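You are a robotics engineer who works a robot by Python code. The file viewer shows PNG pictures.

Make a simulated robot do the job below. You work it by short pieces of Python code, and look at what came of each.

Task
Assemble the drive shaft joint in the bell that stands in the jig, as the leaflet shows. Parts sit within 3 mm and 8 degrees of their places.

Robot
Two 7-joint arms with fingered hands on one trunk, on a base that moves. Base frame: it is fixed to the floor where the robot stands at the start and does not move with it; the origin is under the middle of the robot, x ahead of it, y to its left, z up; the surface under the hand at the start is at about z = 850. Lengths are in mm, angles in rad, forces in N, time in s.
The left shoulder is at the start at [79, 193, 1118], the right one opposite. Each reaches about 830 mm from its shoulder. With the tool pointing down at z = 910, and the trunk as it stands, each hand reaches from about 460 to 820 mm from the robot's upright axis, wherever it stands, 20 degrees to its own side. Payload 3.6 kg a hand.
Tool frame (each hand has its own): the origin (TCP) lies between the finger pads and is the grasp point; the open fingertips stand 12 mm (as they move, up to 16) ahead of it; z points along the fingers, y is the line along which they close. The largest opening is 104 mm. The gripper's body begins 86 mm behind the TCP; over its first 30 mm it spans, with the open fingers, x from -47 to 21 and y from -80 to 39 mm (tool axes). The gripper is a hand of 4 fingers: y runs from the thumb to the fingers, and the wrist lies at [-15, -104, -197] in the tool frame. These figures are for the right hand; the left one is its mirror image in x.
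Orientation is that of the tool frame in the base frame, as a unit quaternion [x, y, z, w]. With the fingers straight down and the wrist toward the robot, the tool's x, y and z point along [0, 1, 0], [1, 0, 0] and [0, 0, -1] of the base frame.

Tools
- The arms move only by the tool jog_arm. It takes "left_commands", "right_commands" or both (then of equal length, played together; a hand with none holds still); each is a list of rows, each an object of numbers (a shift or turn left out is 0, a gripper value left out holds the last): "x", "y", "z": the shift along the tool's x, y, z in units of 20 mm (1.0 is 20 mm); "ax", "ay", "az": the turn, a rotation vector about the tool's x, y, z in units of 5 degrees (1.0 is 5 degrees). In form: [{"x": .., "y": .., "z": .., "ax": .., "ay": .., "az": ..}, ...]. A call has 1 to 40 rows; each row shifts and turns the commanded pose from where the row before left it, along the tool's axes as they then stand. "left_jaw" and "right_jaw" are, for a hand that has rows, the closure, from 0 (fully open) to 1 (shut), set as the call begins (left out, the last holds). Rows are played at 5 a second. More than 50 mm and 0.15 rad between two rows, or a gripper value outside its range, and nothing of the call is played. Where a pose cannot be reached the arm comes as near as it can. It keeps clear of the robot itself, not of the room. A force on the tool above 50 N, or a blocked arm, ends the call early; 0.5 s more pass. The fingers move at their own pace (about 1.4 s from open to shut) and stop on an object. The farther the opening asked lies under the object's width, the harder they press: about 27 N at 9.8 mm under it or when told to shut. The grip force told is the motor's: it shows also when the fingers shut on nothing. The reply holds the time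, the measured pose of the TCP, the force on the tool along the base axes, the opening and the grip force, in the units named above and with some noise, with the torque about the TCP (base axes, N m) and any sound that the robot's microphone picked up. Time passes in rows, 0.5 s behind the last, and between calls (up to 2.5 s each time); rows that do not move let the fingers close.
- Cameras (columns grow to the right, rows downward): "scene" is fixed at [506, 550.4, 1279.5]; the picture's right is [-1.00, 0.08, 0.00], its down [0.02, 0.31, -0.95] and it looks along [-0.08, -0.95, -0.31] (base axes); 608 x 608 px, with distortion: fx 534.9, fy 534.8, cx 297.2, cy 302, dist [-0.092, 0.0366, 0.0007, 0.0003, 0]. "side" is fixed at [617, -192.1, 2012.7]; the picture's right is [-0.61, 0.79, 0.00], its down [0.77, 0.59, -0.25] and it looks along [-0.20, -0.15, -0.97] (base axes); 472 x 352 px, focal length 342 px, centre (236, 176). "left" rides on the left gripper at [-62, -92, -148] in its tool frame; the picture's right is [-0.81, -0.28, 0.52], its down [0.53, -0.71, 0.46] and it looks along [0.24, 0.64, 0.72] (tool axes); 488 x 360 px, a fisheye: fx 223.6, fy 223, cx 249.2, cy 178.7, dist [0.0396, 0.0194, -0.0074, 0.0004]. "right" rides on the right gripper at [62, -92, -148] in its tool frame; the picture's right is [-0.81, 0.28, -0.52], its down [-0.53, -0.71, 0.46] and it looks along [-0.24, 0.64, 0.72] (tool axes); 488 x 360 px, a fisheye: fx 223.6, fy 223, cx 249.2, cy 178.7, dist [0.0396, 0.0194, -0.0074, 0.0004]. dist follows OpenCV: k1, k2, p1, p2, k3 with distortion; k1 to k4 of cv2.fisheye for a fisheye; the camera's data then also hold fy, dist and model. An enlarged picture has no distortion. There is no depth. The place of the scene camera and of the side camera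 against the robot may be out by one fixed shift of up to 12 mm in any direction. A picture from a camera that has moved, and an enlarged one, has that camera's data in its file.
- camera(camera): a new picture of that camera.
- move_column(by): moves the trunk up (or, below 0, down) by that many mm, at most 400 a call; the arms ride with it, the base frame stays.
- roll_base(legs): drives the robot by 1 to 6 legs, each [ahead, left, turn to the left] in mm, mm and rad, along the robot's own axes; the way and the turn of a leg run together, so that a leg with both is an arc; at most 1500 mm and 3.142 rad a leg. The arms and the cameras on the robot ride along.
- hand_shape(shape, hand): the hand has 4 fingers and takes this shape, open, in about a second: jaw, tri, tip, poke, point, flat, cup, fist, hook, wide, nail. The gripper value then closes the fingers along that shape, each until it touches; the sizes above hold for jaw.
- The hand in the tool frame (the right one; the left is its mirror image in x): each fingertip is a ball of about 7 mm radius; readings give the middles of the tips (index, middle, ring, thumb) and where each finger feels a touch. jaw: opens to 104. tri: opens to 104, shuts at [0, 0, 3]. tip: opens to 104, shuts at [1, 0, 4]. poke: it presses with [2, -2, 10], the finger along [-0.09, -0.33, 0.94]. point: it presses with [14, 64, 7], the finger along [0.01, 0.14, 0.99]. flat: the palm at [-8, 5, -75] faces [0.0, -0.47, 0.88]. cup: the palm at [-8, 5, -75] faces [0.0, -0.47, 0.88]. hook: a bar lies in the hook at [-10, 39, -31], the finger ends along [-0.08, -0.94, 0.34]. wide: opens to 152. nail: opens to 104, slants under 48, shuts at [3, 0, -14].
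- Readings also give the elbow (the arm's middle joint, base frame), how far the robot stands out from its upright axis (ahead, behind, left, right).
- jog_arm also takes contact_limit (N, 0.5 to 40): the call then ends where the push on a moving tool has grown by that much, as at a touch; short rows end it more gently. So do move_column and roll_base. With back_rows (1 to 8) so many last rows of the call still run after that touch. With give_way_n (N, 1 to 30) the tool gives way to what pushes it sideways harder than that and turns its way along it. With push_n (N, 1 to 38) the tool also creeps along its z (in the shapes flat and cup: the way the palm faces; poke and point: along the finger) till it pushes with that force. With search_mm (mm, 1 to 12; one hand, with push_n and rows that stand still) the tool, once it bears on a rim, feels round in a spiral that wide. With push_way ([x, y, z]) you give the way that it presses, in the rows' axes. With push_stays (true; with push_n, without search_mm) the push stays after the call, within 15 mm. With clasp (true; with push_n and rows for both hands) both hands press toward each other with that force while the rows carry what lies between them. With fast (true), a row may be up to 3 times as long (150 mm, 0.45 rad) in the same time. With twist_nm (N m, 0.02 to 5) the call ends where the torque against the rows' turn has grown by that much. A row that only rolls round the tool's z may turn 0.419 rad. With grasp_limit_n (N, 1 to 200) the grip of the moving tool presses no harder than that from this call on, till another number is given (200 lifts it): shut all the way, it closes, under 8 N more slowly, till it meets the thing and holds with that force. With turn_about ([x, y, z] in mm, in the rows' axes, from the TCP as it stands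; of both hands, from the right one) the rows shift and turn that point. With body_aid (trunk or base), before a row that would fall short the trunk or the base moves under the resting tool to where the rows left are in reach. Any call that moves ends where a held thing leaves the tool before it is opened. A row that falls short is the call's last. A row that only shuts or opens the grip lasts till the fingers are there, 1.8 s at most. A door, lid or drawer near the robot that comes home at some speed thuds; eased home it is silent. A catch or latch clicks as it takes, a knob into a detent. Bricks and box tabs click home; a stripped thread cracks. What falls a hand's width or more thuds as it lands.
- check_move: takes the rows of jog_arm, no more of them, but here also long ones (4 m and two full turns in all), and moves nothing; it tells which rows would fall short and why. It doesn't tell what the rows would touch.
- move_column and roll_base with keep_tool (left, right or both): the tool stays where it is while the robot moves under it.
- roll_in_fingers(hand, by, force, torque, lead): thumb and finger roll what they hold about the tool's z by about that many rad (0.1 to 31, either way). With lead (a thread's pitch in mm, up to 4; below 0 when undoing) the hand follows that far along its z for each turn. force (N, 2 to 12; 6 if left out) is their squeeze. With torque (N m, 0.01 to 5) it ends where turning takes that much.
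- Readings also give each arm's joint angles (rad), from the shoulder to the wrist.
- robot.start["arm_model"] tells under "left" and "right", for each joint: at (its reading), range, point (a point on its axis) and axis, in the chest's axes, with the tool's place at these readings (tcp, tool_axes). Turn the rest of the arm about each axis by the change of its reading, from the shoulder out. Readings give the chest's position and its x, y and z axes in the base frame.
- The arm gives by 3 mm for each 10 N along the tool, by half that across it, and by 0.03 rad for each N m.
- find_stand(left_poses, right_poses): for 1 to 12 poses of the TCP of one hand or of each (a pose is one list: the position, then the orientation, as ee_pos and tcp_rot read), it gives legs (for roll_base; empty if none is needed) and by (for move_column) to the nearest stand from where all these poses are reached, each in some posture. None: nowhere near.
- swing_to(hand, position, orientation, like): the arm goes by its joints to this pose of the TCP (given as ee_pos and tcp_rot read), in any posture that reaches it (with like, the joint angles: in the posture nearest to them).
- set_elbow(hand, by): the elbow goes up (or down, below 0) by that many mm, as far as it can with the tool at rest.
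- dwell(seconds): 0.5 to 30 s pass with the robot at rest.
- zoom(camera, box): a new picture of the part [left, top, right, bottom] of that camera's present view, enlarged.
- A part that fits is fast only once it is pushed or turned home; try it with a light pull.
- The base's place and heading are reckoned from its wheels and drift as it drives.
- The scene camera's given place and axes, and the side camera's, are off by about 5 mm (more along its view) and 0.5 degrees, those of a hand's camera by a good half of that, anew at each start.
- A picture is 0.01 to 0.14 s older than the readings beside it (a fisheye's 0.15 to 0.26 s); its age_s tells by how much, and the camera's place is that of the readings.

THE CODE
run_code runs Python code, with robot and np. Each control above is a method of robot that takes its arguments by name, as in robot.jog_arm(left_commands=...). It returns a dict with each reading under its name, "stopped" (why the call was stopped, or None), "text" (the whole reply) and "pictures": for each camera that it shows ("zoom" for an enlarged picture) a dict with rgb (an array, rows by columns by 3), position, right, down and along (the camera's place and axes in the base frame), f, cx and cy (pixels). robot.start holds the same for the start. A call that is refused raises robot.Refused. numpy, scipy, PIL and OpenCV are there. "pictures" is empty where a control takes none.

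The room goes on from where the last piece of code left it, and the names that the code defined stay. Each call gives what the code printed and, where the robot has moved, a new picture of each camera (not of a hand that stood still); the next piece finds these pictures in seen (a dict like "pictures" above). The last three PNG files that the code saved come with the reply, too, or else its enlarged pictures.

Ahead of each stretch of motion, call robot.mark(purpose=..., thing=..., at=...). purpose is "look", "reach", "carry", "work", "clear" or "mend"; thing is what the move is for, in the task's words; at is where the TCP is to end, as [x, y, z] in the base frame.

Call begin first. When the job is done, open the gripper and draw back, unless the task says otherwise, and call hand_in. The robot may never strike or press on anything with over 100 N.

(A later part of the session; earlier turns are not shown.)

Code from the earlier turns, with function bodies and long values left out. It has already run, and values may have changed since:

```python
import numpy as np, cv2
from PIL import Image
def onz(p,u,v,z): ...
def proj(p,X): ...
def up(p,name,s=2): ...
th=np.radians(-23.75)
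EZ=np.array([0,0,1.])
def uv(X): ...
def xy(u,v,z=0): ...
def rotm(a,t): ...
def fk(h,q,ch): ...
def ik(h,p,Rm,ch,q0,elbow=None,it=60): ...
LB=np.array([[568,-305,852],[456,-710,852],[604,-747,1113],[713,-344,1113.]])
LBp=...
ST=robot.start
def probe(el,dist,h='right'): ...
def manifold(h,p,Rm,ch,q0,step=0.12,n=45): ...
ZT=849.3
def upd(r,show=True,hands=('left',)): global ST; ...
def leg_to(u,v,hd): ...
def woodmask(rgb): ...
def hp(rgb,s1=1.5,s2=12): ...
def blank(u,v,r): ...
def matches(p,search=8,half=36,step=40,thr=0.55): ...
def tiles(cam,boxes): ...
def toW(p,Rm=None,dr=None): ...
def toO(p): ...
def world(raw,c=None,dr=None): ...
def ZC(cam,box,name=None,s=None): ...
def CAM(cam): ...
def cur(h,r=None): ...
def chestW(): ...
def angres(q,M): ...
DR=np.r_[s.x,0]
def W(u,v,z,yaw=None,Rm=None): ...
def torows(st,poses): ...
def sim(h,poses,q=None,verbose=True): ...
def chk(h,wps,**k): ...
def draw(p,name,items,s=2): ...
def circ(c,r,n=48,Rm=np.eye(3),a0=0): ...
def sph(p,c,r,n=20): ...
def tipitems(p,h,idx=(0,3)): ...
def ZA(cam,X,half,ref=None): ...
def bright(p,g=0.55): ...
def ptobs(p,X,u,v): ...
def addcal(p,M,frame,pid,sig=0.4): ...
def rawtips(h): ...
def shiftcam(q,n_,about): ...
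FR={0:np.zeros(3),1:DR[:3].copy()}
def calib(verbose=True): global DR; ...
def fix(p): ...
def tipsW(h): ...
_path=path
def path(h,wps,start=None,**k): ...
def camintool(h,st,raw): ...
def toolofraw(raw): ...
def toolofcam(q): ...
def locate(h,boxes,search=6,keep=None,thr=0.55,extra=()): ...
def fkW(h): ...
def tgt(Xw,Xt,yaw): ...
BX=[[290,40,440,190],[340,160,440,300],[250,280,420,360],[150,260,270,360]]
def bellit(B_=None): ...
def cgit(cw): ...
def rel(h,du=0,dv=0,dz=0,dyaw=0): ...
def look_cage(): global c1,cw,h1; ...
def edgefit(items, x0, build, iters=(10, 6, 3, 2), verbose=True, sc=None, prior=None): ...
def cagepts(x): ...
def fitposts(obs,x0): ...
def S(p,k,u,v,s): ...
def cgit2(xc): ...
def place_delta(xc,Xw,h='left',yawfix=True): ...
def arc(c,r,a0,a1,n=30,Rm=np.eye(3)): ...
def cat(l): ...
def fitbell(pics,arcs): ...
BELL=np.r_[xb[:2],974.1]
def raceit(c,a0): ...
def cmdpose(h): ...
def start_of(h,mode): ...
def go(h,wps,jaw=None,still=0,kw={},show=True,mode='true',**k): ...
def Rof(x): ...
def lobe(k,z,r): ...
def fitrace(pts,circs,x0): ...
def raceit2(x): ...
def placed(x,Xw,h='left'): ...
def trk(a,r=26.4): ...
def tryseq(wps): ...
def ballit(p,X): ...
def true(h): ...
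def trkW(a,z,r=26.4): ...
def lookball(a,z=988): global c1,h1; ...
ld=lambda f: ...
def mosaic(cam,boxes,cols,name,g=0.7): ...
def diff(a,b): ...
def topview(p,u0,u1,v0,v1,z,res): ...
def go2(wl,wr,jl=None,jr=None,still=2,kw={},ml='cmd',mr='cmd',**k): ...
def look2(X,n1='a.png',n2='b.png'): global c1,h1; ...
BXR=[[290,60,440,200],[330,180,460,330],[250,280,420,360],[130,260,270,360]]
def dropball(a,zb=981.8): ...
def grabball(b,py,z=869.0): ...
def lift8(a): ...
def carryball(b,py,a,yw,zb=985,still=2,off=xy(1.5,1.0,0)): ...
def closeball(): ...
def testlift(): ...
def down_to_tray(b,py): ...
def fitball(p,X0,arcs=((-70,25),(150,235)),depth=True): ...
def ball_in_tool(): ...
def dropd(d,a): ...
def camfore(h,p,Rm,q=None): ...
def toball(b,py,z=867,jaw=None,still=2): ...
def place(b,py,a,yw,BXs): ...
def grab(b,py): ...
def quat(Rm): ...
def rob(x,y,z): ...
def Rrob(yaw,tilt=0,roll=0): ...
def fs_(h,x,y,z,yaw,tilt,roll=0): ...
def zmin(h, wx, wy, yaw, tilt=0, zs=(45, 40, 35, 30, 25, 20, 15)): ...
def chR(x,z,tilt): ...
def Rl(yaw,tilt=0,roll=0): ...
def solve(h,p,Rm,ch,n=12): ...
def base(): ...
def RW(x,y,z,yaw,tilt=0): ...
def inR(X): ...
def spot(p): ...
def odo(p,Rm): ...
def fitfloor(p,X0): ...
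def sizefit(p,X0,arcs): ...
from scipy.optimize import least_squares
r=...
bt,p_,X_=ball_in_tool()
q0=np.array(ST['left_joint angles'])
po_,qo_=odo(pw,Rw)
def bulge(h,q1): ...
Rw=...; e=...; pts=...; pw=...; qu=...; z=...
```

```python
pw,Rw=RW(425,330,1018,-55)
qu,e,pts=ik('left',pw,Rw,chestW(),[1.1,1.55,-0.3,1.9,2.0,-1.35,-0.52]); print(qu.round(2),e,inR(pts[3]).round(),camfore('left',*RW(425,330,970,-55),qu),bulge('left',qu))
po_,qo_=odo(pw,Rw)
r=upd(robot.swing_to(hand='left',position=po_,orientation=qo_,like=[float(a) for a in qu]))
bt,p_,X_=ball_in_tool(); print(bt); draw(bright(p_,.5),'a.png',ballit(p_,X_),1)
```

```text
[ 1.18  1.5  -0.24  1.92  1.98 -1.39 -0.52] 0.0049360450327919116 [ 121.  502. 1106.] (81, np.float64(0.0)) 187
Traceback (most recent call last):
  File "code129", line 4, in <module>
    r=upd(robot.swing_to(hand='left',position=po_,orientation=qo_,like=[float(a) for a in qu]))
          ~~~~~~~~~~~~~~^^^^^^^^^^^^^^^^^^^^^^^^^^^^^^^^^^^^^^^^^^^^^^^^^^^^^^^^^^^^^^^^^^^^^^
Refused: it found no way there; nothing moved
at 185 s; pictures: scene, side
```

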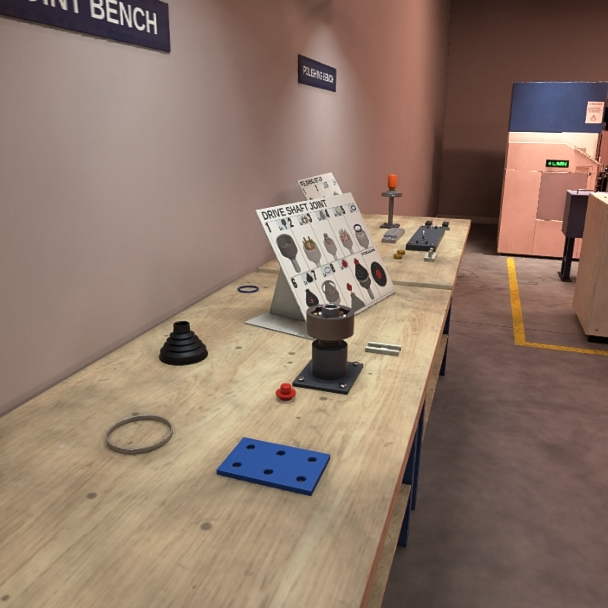

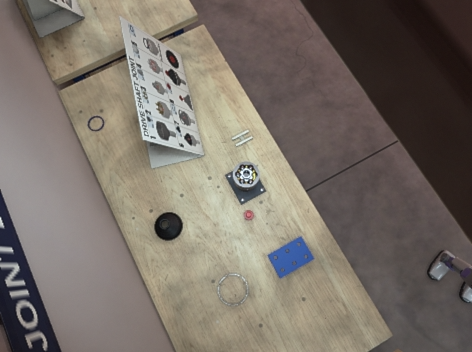

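```python
pw,Rw=RW(400,335,1025,-57)
qu,e,pts=ik('left',pw,Rw,chestW(),[1.5,1.8,-0.8,2.0,2.2,-1.2,-0.7]); print(qu.round(2))
q0=np.array(ST['left_joint angles']); pc,Rc_=cmdpose('left'); pf,Rf=fkW('left')
n=26; w=np.ones(n); w[0]=.35; w[1]=.7; w[-1]=.35; w[-2]=.7; fr=np.cumsum(w)/w.sum()
po=[]
for f in fr:
    P_,R_=fk('left',q0+(qu-q0)*f,chestW())[:2]; po.append((P_+(pc-pf)*(1-f),R_))
rows=torows((pc,Rc_),po)
print(max(np.linalg.norm([r_.get(k,0) for k in 'xyz'])*20 for r_ in rows),max(np.linalg.norm([r_.get(k,0) for k in ('ax','ay','az')])*5 for r_ in rows),max(np.degrees(np.arccos(-R_[2,2])) for P_,R_ in po))
print(robot.check_move(left_commands=rows)['text'][:600])
out=sim('left',po)
```

```text
[ 1.52  1.65 -0.63  1.96  2.12 -1.33 -0.61]
47.24141064754762 5.537130852196483 32.95754108733521
every row is in reach
left fingertips at the last pose, as now bent (base frame): [[318.0, 1152.0, 1039.0], [319.0, 1172.0, 1078.0], [331.0, 1185.0, 1085.0], [303.0, 1176.0, 1040.0]]
sim err 0.1 min leaflet clearance 1519 lowest elbow 843.0 end elbow [-509. 1217. 1129.] [ 1.66  1.64 -0.76  1.96  2.1  -1.34 -0.61]
at 185 s; pictures: scene, side
```

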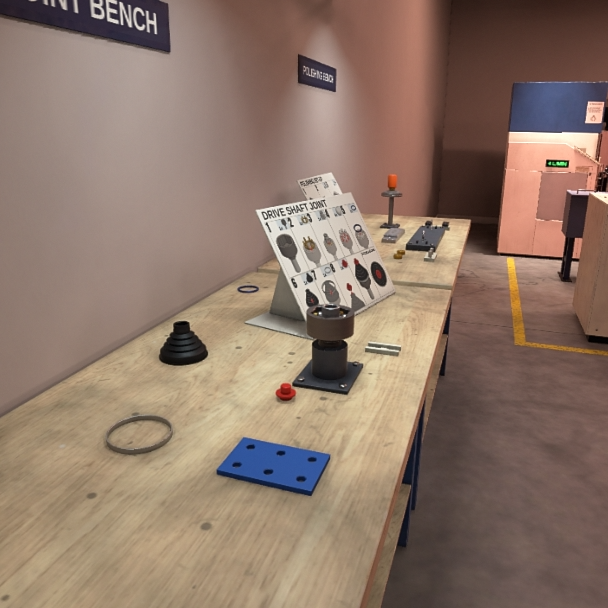

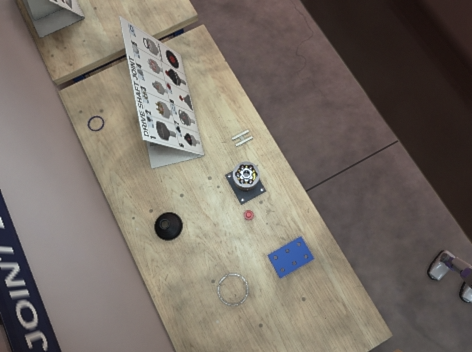

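```python
r=upd(robot.jog_arm(left_commands=rows+[dict(x=0)]))
bt,p_,X_=ball_in_tool(); print(bt,inR(cur('left')[0])); draw(bright(p_,.5),'a.png',ballit(p_,X_),1)
```

```text
stopped: None t 191.1
left uv [-157.97 1194.7  1022.56] yaw -31.9 tilt [-0.03  0.11] F [0.5, 0.1, 0.2] T [0.0, 0.02, 0.01] gap 12.7 grip 2.6 elbow [-534. 1211. 1136.] q [ 1.51  1.65 -0.64  1.97  2.12 -1.32 -0.62]
  tips [[-3.4, 12.9, -12.9], [7.8, -2.9, -53.3], [24.9, -7.5, -59.8], [-3.3, -16.8, -14.6]]
  extra {'left_touch': [[-3.0, 8.6, -13.2], None, None, [-2.0, -10.7, -14.0]], "left joints allow a turn about the tool's z of": [1.047, -1.745]}
[ -2.46  -0.32 -12.72] [ 400.55  335.88 1024.1 ]
at 191 s; pictures: scene, left, side, a.png
```

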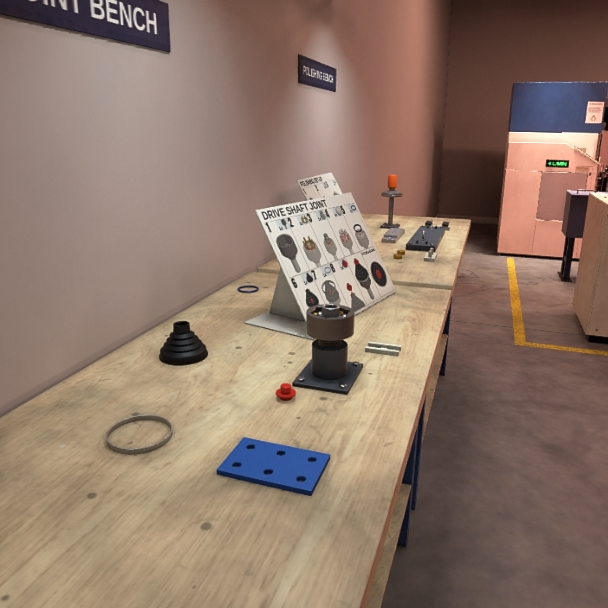

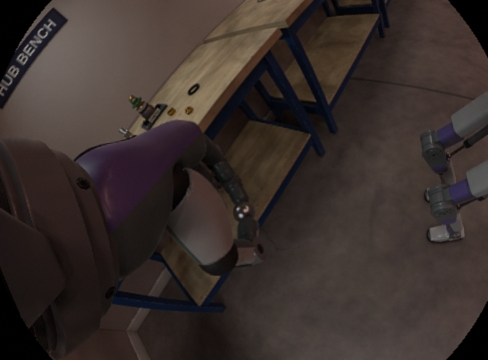

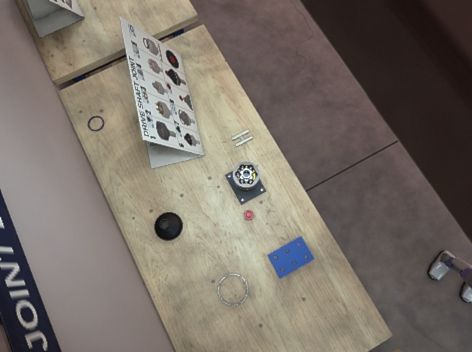

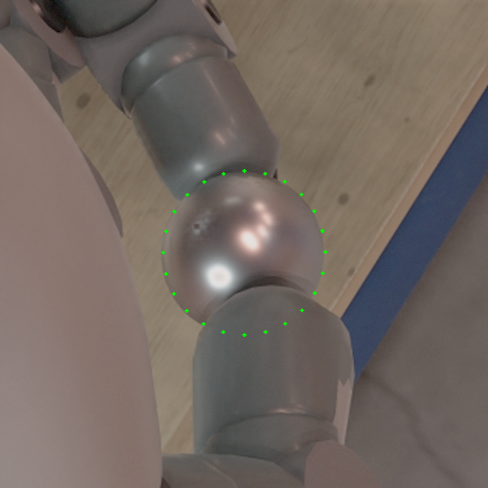

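```python
def legs_to(stands):
    x,y,a=ST['robot x, y, heading']; out=[]
    for (u,v,hd) in stands:
        g=toO(xy(u,v))[:2]; A=np.radians(hd)+th-DR[2]; d=g-[x,y]; t=A-a
        m=a+t/2; k=1 if abs(t)<1e-6 else (t/2)/np.sin(t/2)
        out.append([float(k*(np.cos(m)*d[0]+np.sin(m)*d[1])),float(k*(-np.sin(m)*d[0]+np.cos(m)*d[1])),float(t)]); x,y,a=g[0],g[1],A
    return out
def simlegs(legs,n=12):
    x,y,a=ST['robot x, y, heading']; out=[]
    for f,l,t in legs:
        for i in range(n*5):
            m=a+t/n/10; x+=(np.cos(m)*f-np.sin(m)*l)/n/5; y+=(np.sin(m)*f+np.cos(m)*l)/n/5; a+=t/n/5
            if i%5==4: out.append(toW(np.array([x,y,0.]),rotm(EZ,a)))
    return out
def armpts(h):
    P_,R_,pts,axs=fk(h,np.array(ST[h+'_joint angles']),chestW()); return [inR(p) for p in (pts[3],(pts[3]+pts[5])/2,pts[5],P_)]
H_=-57; c=trkW(150,0)-rotm(EZ,np.radians(H_)+th)@np.array([400,335,0]); cu=uv(c); print(cu)
for stands in ([(cu[0],cu[1],H_)],[(-330,300,-25),(cu[0],cu[1],H_)]):
    lg=legs_to(stands); tr=simlegs(lg); cam=np.array([506,550.4,1279.5])
    print(np.round(lg,2).tolist(),[round(min(np.linalg.norm(b+Rb_@p-cam) for b,Rb_ in tr for p in armpts(h))) for h in ('left','right')],'max base u',round(max(uv(b)[0] for b,Rb_ in tr)))
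    print([uv(b+Rb_@armpts('left')[3])[:2].round().tolist() for b,Rb_ in tr[::3]+tr[-1:]])
```

```text
[-34.34  19.44   0.  ]
[[574.56, -631.2, -1.43]] [140, 259] max base u -15
[[-40.0, 1134.0], [261.0, 873.0], [451.0, 523.0], [507.0, 129.0], [466.0, -134.0]]
[[52.57, -435.14, -0.87], [412.55, -18.01, -0.56]] [110, 247] max base u -34
[[-106.0, 1146.0], [26.0, 978.0], [119.0, 786.0], [168.0, 578.0], [211.0, 395.0], [307.0, 265.0], [384.0, 123.0], [440.0, -29.0], [466.0, -134.0]]
at 191 s; pictures: none, as the robot has not moved
```

```python
lg=legs_to([(cu[0]-8,cu[1]+15,H_)])
robot.mark(purpose='carry',thing='ball',at=[float(c) for c in toO(trkW(150,987))])
r=upd(robot.roll_base(legs=lg),hands=('left','right')); print(r['robot x, y, heading'])
bt,p_,X_=ball_in_tool(); print(bt)
print(BX,BXR)
z=ZC('left',[215,140,375,300]); draw(bright(z,.7),'a.png',bellit(z),2)
```

```text
stopped: None t 197.1
left uv [ 456.01  -90.05 1022.96] yaw -110.6 tilt [-0.11  0.04] F [0.1, -0.1, 0.1] T [0.0, 0.01, -0.01] gap 12.7 grip 3.5 elbow [ 395.  267. 1138.] q [ 1.51  1.65 -0.64  1.97  2.12 -1.32 -0.62]
  tips [[-3.4, 12.9, -12.9], [7.8, -2.9, -53.3], [24.9, -7.5, -59.8], [-3.3, -16.8, -14.6]]
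right uv [-117.49 -515.15 1236.86] yaw -4.4 tilt [ 0.06 -0.1 ] F [-0.1, -0.5, 0.0] T [-0.04, 0.02, -0.02] gap 103.4 grip 0.1 elbow [-362. -338. 1263.] q [ 0.43  2.03  0.7   1.37  2.41 -1.65 -0.6 ]
  tips [[6.4, 57.6, 2.8], [-11.4, 59.2, 3.8], [-28.4, 58.8, -0.4], [0.0, -58.9, 2.3]]
  extra {'left_touch': [[-2.9, 8.3, -13.0], None, None, [-2.4, -9.6, -13.7]], 'cut short': 'leg 1'}
[-38.4, 57.9, -1.35]
[ -1.9   -0.3  -12.97]
[[290, 40, 440, 190], [340, 160, 440, 300], [250, 280, 420, 360], [150, 260, 270, 360]] [[290, 60, 440, 200], [330, 180, 460, 330], [250, 280, 420, 360], [130, 260, 270, 360]]
Traceback (most recent call last):
  File "code133", line 6, in <module>
    z=ZC('left',[215,140,375,300]); draw(bright(z,.7),'a.png',bellit(z),2)
                                                              ~~~~~~^^^
  File "code41", line 6, in bellit
    return [(circ(B_,42,72),(0,255,0)),(circ(B_,31.3,6,a0=-23.7),(255,0,255)),(circ(B_,36,6,a0=6.3),(255,0,255))]
             ~~~~^^^^^^^^^^
  File "code32", line 11, in circ
    def circ(c,r,n=48,Rm=np.eye(3),a0=0): a=np.radians(a0)+np.arange(n)*2*np.pi/n; return np.array(c)+r*np.stack([np.cos(a),np.sin(a),0*a],1)@Rm.T
                                                                                          ~~~~~~~~~~~^~~~~~~~~~~~~~~~~~~~~~~~~~~~~~~~~~~~~~~~~~~~~
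TypeError: unsupported operand type(s) for +: 'dict' and 'float'
at 197 s; pictures: scene, right, left, side, 1015_zoom.png, 1016_zoom.png
```

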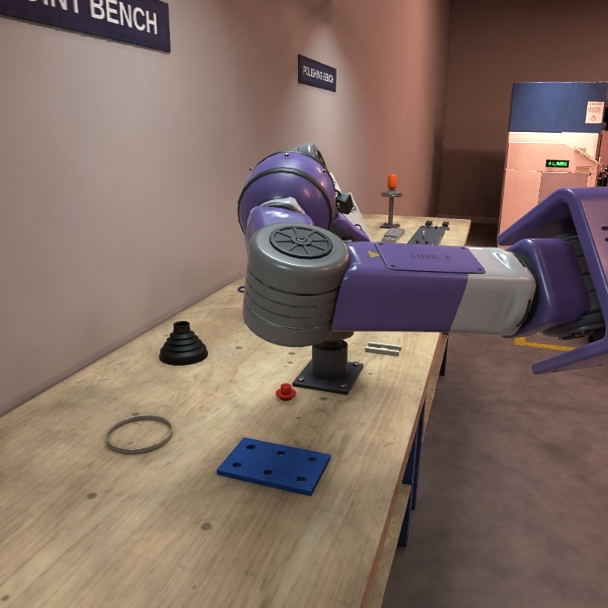

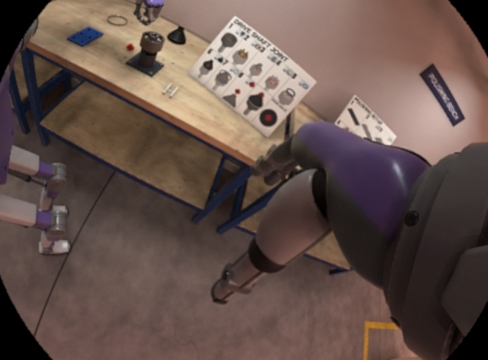

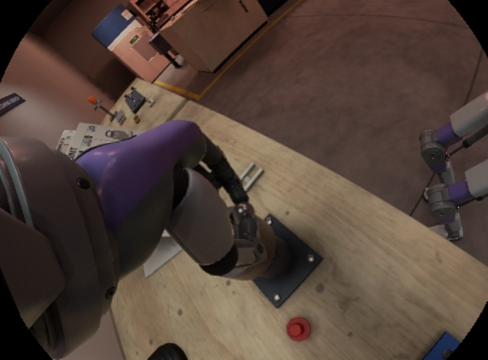

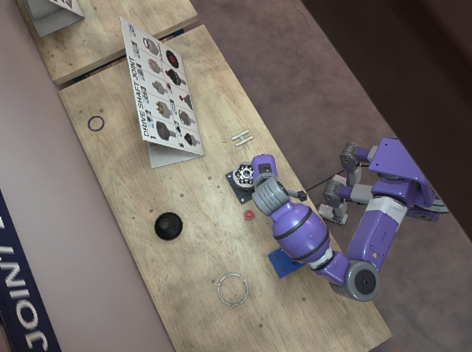

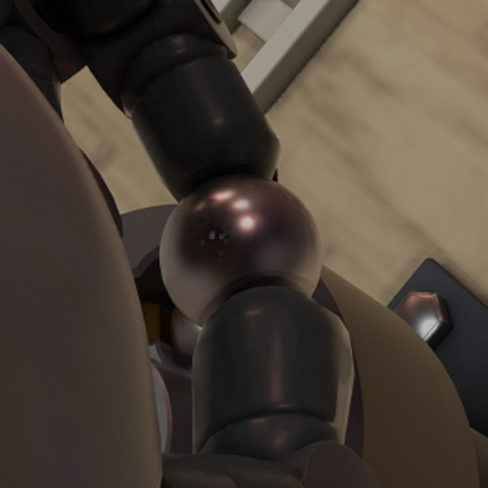

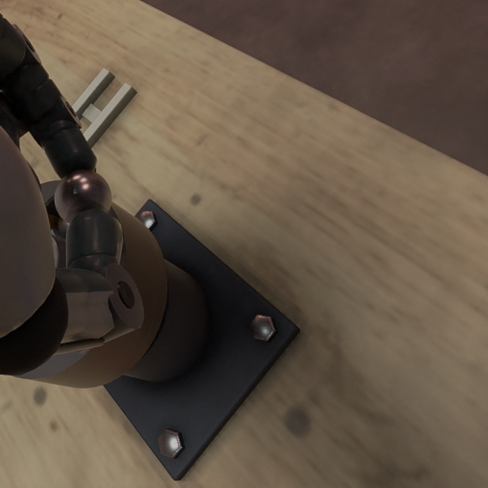

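```python
print([l for l in r['text'].split('\n') if 'cut' in l or 'sound' in l or 'leg' in l],lg)
BXL=[[270,150,400,260],[310,230,440,340],[170,280,300,360],[300,270,420,360]]
def reframe(items,pid,search=25):
    global DR
    f=max(FR)+1; 
    tl_=[ZC(h,b) for h,b in items]
    for s_ in (search,6):
        data=[(p,matches(world(p['raw']),search=s_,thr=0.55,step=30)) for p in tl_]; print([len(M) for p,M in data]); data=[d for d in data if len(d[1])]
        def res(x): return np.concatenate([angres(world(p['raw'],None,np.r_[x,DR[3]]),M).ravel() for p,M in data])
        s=least_squares(res,DR[:3],x_scale=[1,1,.002],loss='soft_l1',f_scale=1.0); DR=np.r_[s.x,DR[3]]; print(DR[:2],np.degrees(DR[2]),'med',np.median(np.abs(s.fun)))
    FR[f]=DR[:3].copy(); return data
DRold=DR.copy()
print(onz(z,470/2*2/2,0,ZT) if False else '', proj(z,BELL))
```

```text
['cut short: leg 1'] [[561.6517887813004, -617.8979944026895, -1.4284259979713163]]
 [[ 39.34 224.86]]
at 197 s; pictures: none, as the robot has not moved
```

```python
l0=CAM('left'); print(uv(onz(l0,298,328,862)))
data=reframe([('left',b) for b in BXL],'p9',search=30)
l0=CAM('left'); print(uv(onz(l0,298,328,862)),uv(cur('left')[0]))
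```

```text
[538.83 -25.11 862.  ]
[33, 73, 94, 52]
[-28.86   5.85] -3.2651594109112176 med 0.12237727688919975
[35, 72, 103, 49]
[-28.8    5.77] -3.255440834730376 med 0.09711443076340487
[531.09 -43.82 862.  ] [ 445.63 -105.23 1022.96]
at 197 s; pictures: 1020_zoom.png, 1021_zoom.png, 1022_zoom.png
```

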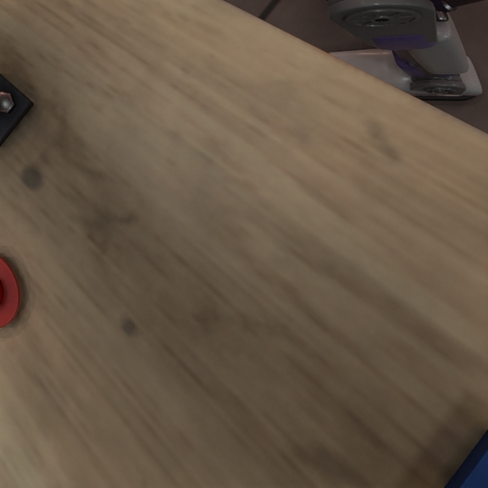

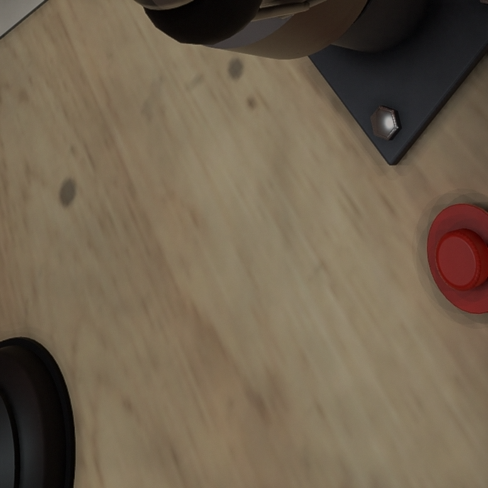

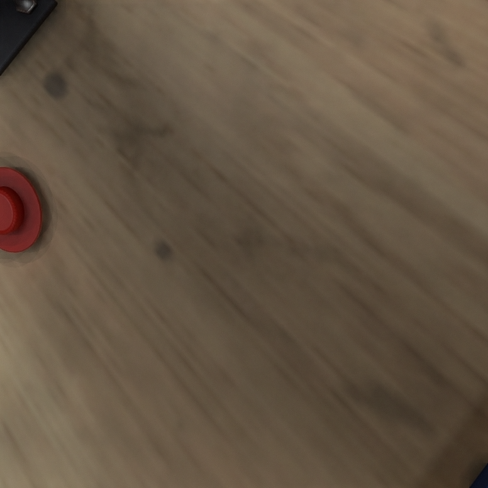

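```python
BT=np.array([-2.3,-0.3,-12.85]); yw=-115
tg=tgt(trkW(150,986)+xy(-0.8,0.5),BT,yw); t1=(tg[0]+xy(-3,3,20),tg[1])
locate('left',BXL)
st,po=_path('left',[t1,tg],start=start_of('left','true'),vmax=20); sim('left',po); print(camfore('left',*tg))
go('left',[t1,tg],mode='true',still=3,vmax=20)
locate('left',BXL); bt,p_,X_=ball_in_tool(); pT,RT=true('left'); X=pT+RT@bt; d=trkW(150,981.8)-X; print('ball in tool',bt,'corr',uv(d))
z=fix(ZC('left',[200,160,320,280])); draw(bright(z,.7),'a.png',bellit(BELL)+ballit(z,X),2)
c2=ZA('side',BELL,29); draw(bright(c2,.8),'b.png',ballit(c2,X),2)
c3=ZA('right',BELL,15); draw(bright(c3,.8),'c.png',[],2)
```

```text
locate [36, 103, 161, 73] shift uv [-0.09 -0.3   0.88] rot [ 0.07 -0.02  0.01] rms [0.17, 0.17, 0.17, 0.15] true tcp [ 445.49 -105.97 1022.62] fk [ 445.7  -104.62 1022.01]
sim err 0.0 min leaflet clearance 180 lowest elbow 1110.0 end elbow [ 428.  221. 1110.] [ 1.44  1.53 -0.68  1.88  2.01 -1.27 -0.7 ]
(74, np.float64(0.0))
stopped: None t 198.7
left uv [ 464.67 -133.88  973.46] yaw -115.2 tilt [-0.16  0.2 ] F [-0.4, -0.6, -1.0] T [0.01, 0.0, 0.01] gap 12.7 grip 2.9 elbow [ 414.  242. 1114.] q [ 1.43  1.53 -0.68  1.88  2.02 -1.27 -0.7 ]
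  tips [[-3.4, 12.9, -12.9], [7.8, -2.9, -53.3], [24.9, -7.5, -59.8], [-3.3, -16.8, -14.6]]
  extra {'left_mean force': [0.21, -0.34, -0.69], 'left_touch': [[-2.4, 8.5, -13.6], None, None, [-1.3, -10.3, -13.8]], 'right_mean force': [0.07, 0.39, 0.18], "left joints allow a turn about the tool's z of": [2.618, -1.92]}
locate [32, 60, 115, 28] shift uv [ 1.67 -0.34 -1.26] rot [ 0.08  0.   -0.07] rms [0.14, 0.26, 0.17, 0.17] true tcp [ 465.49 -133.8   972.93] fk [ 464.95 -133.23  972.23]
ball in tool [ -2.02  -0.2  -12.99] corr [ 0.68 -0.81 -4.12]
at 199 s; pictures: scene, left, side, a.png, b.png, c.png
```

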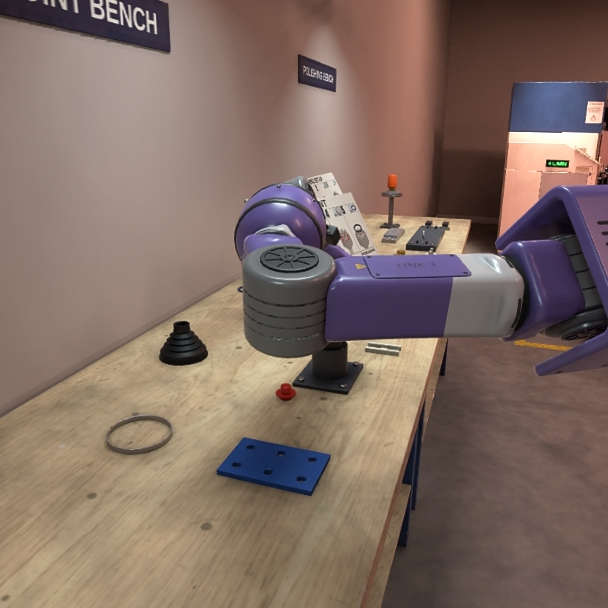

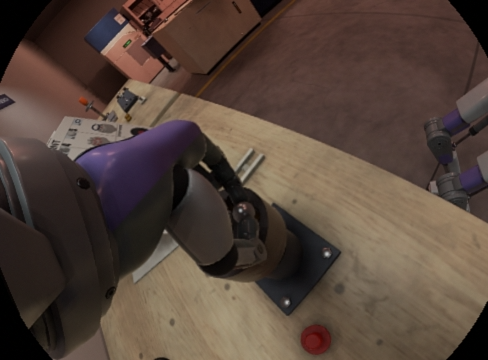

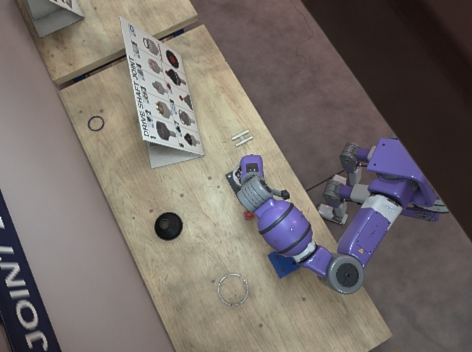

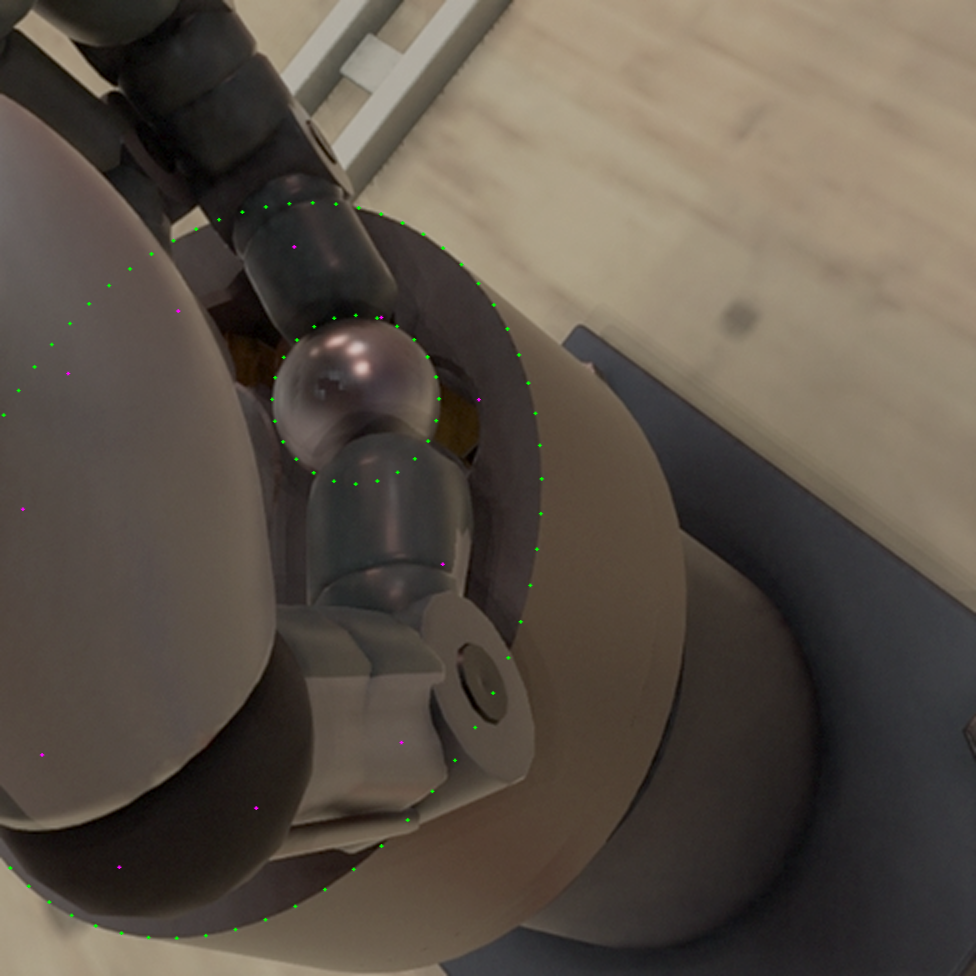

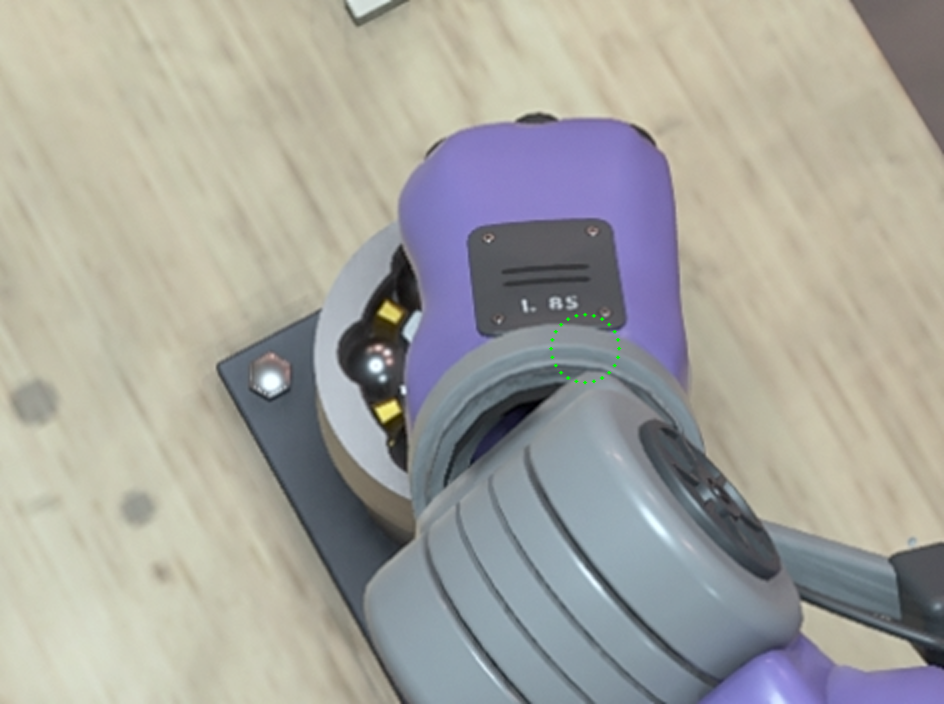

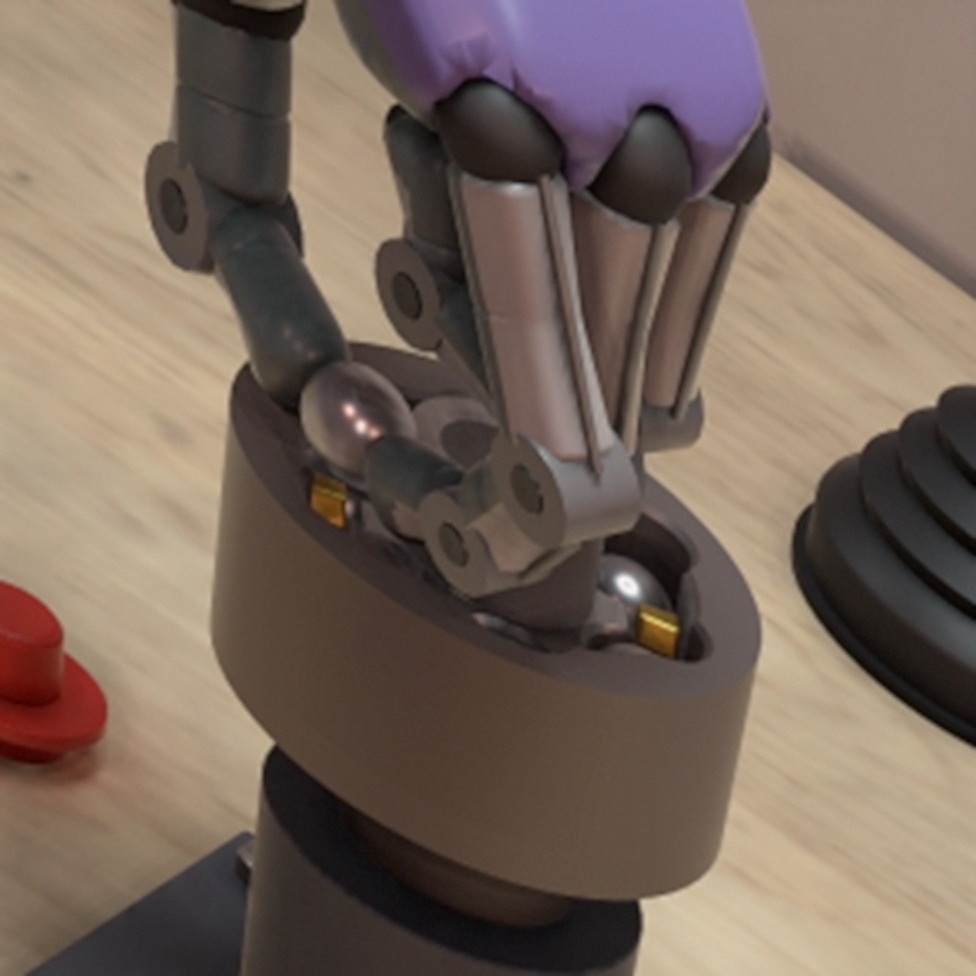

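```python
dropd(d,150)
z=ZC('left',[200,160,320,280]); up(bright(z,.7),'a.png',2)
c3=ZA('right',BELL,15); up(bright(c3,.8),'c.png',2)
```

```text
None 12.9 2.6
stopped: None t 201.1
left uv [ 466.63 -134.    970.06] yaw -115.2 tilt [-0.16  0.2 ] F [0.1, 0.0, -0.3] T [0.01, -0.03, -0.03] gap 26.7 grip 0.2 elbow [ 413.  242. 1114.] q [ 1.43  1.53 -0.68  1.87  2.02 -1.26 -0.71]
  tips [[-1.5, 21.6, -14.1], [8.7, -3.0, -47.9], [25.5, -6.5, -55.1], [-2.0, -21.9, -14.9]]
  extra {'left_mean force': [-0.1, -0.1, -0.02], 'right_mean force': [-0.06, -0.12, -0.27], "left joints allow a turn about the tool's z of": [2.618, -1.92]}
at 201 s; pictures: scene, left, side, a.png, c.png
```

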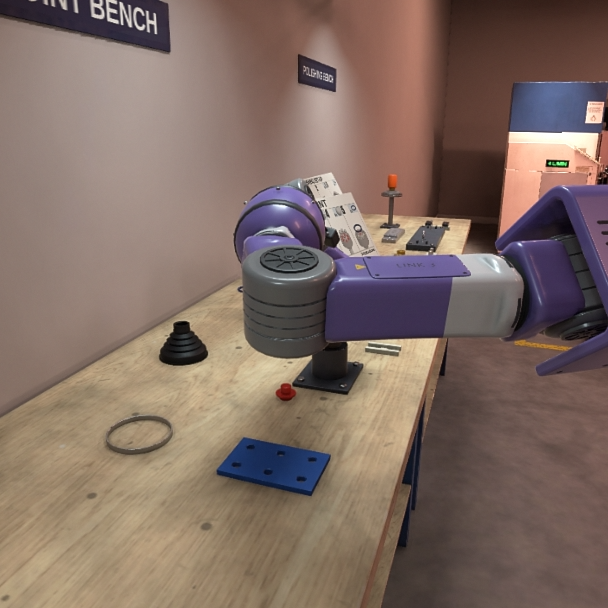

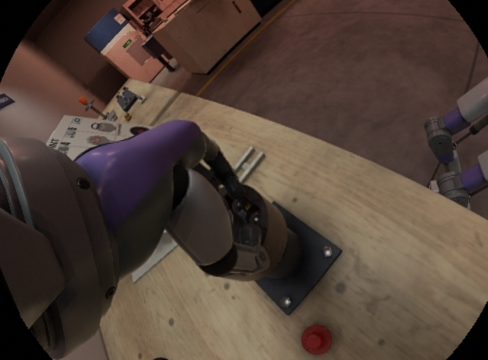

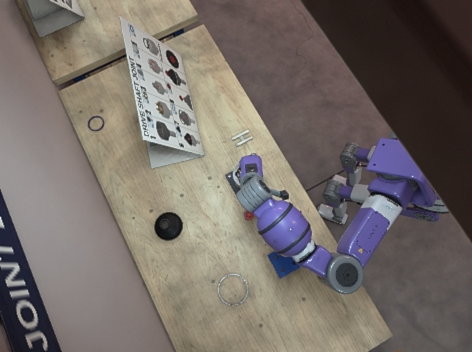

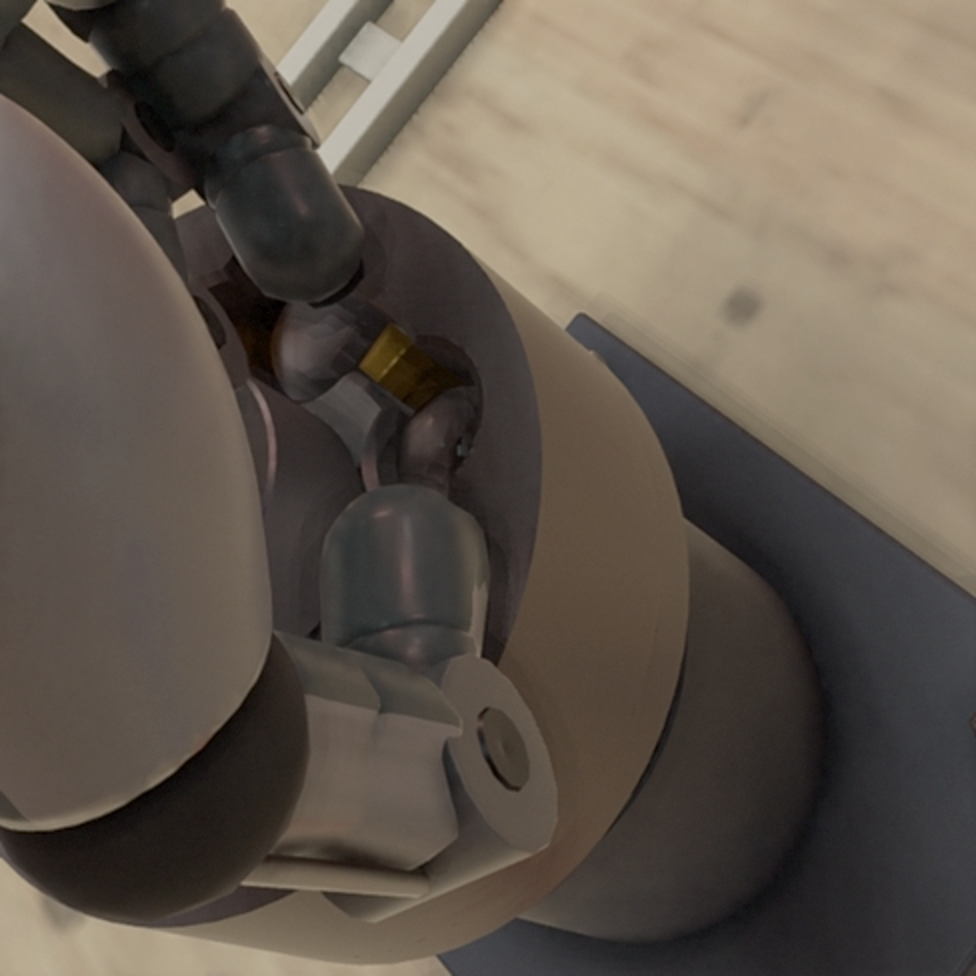

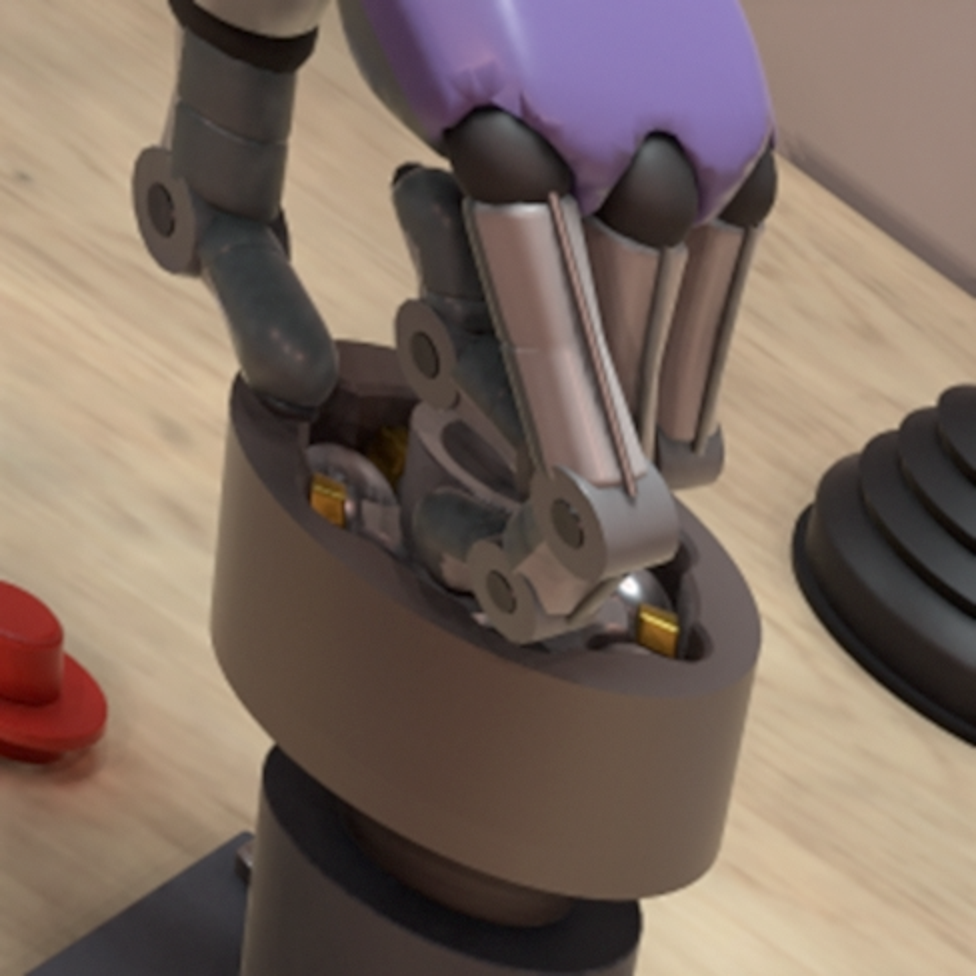

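```python
z=ZC('right',[190,15,320,145]); up(bright(z,.9),'a.png',2)
mosaic('right',[[270,65,315,110],[192,48,237,93],[212,65,257,110],[235,85,280,130]],2,'b.png',g=.9)
print(LBp.shape, LB if 'LB' in globals() else None)
```

```text
(840, 3) [[ 568. -305.  852.]
 [ 456. -710.  852.]
 [ 604. -747. 1113.]
 [ 713. -344. 1113.]]
at 201 s; pictures: a.png, b.png
```

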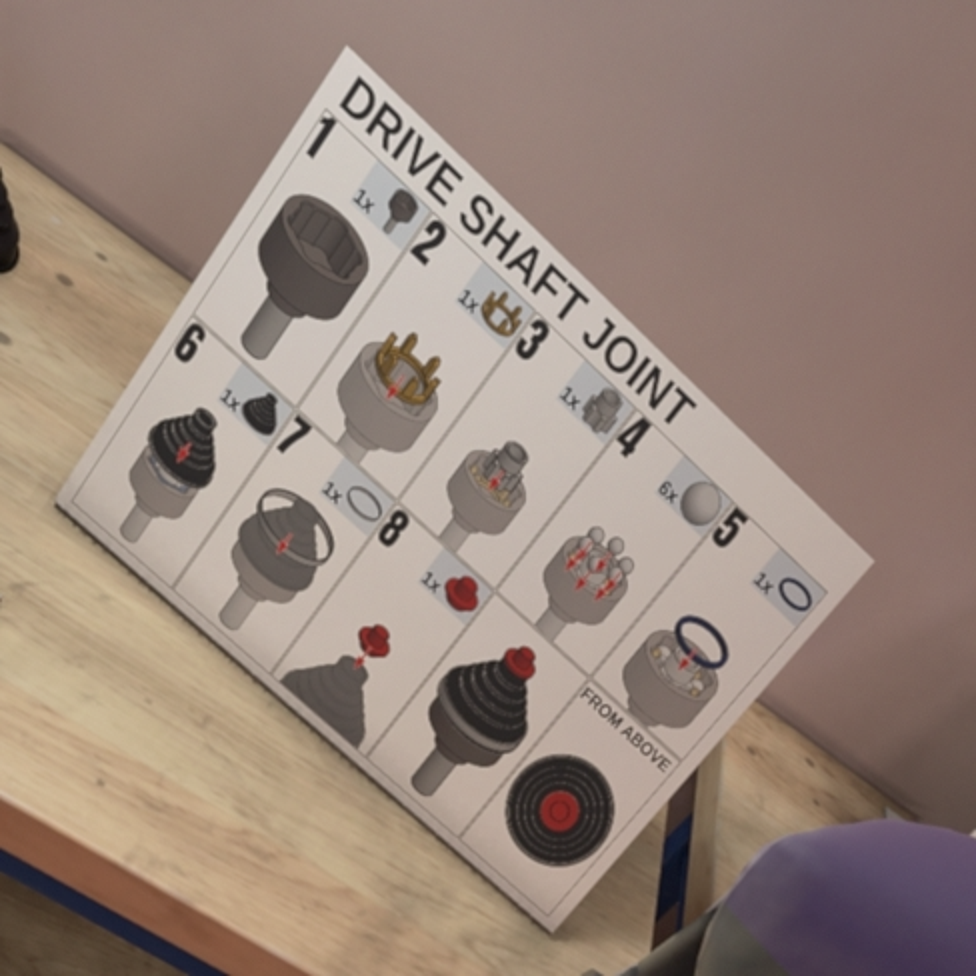

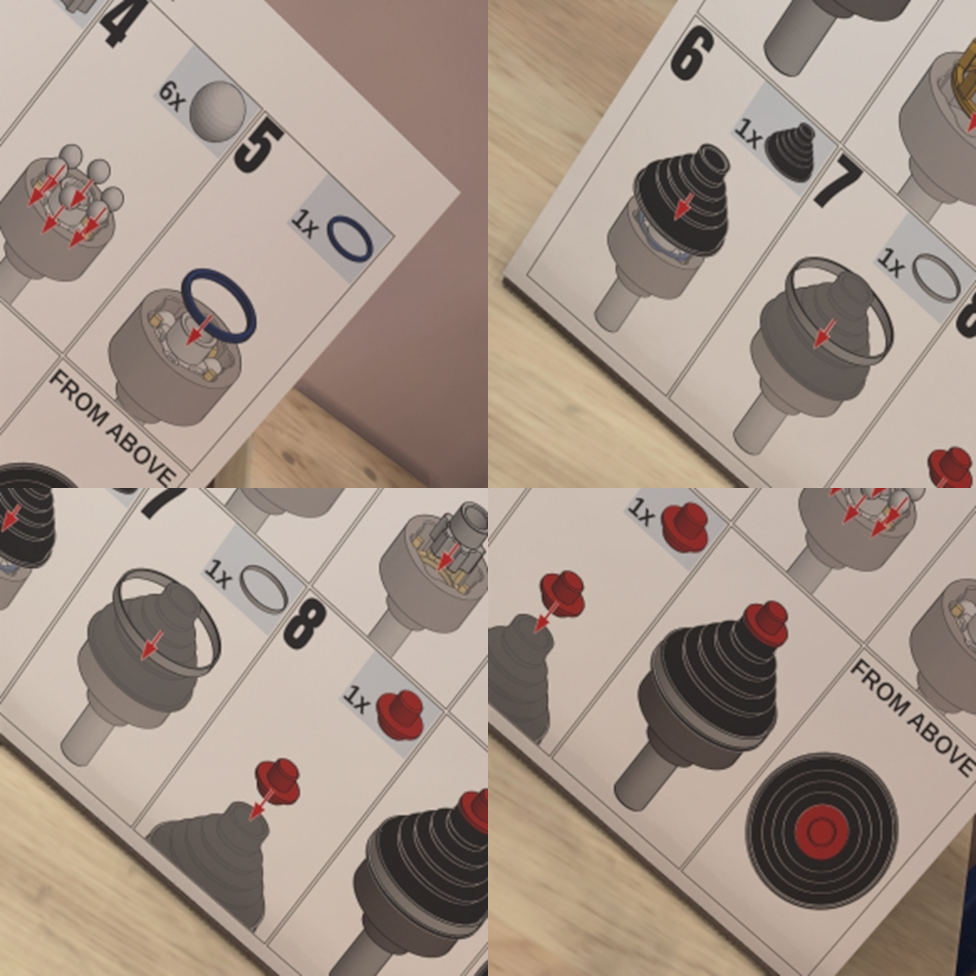

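```python
zr=ZC('right',[315,85,415,185]); up(bright(zr,.8),'a.png',2)
zs=ZC('side',[0,0,160,120]); up(bright(zs,.8),'b.png',2)
kl=ZC('left',[400,90,488,230]); kr=ZC('right',[0,130,100,270])
Image.fromarray(np.hstack([bright(kl,.7)['rgb'],bright(kr,.7)['rgb']])).resize((1464,732)).save('c.png')
```

```text
at 201 s; pictures: a.png, b.png, c.png
```

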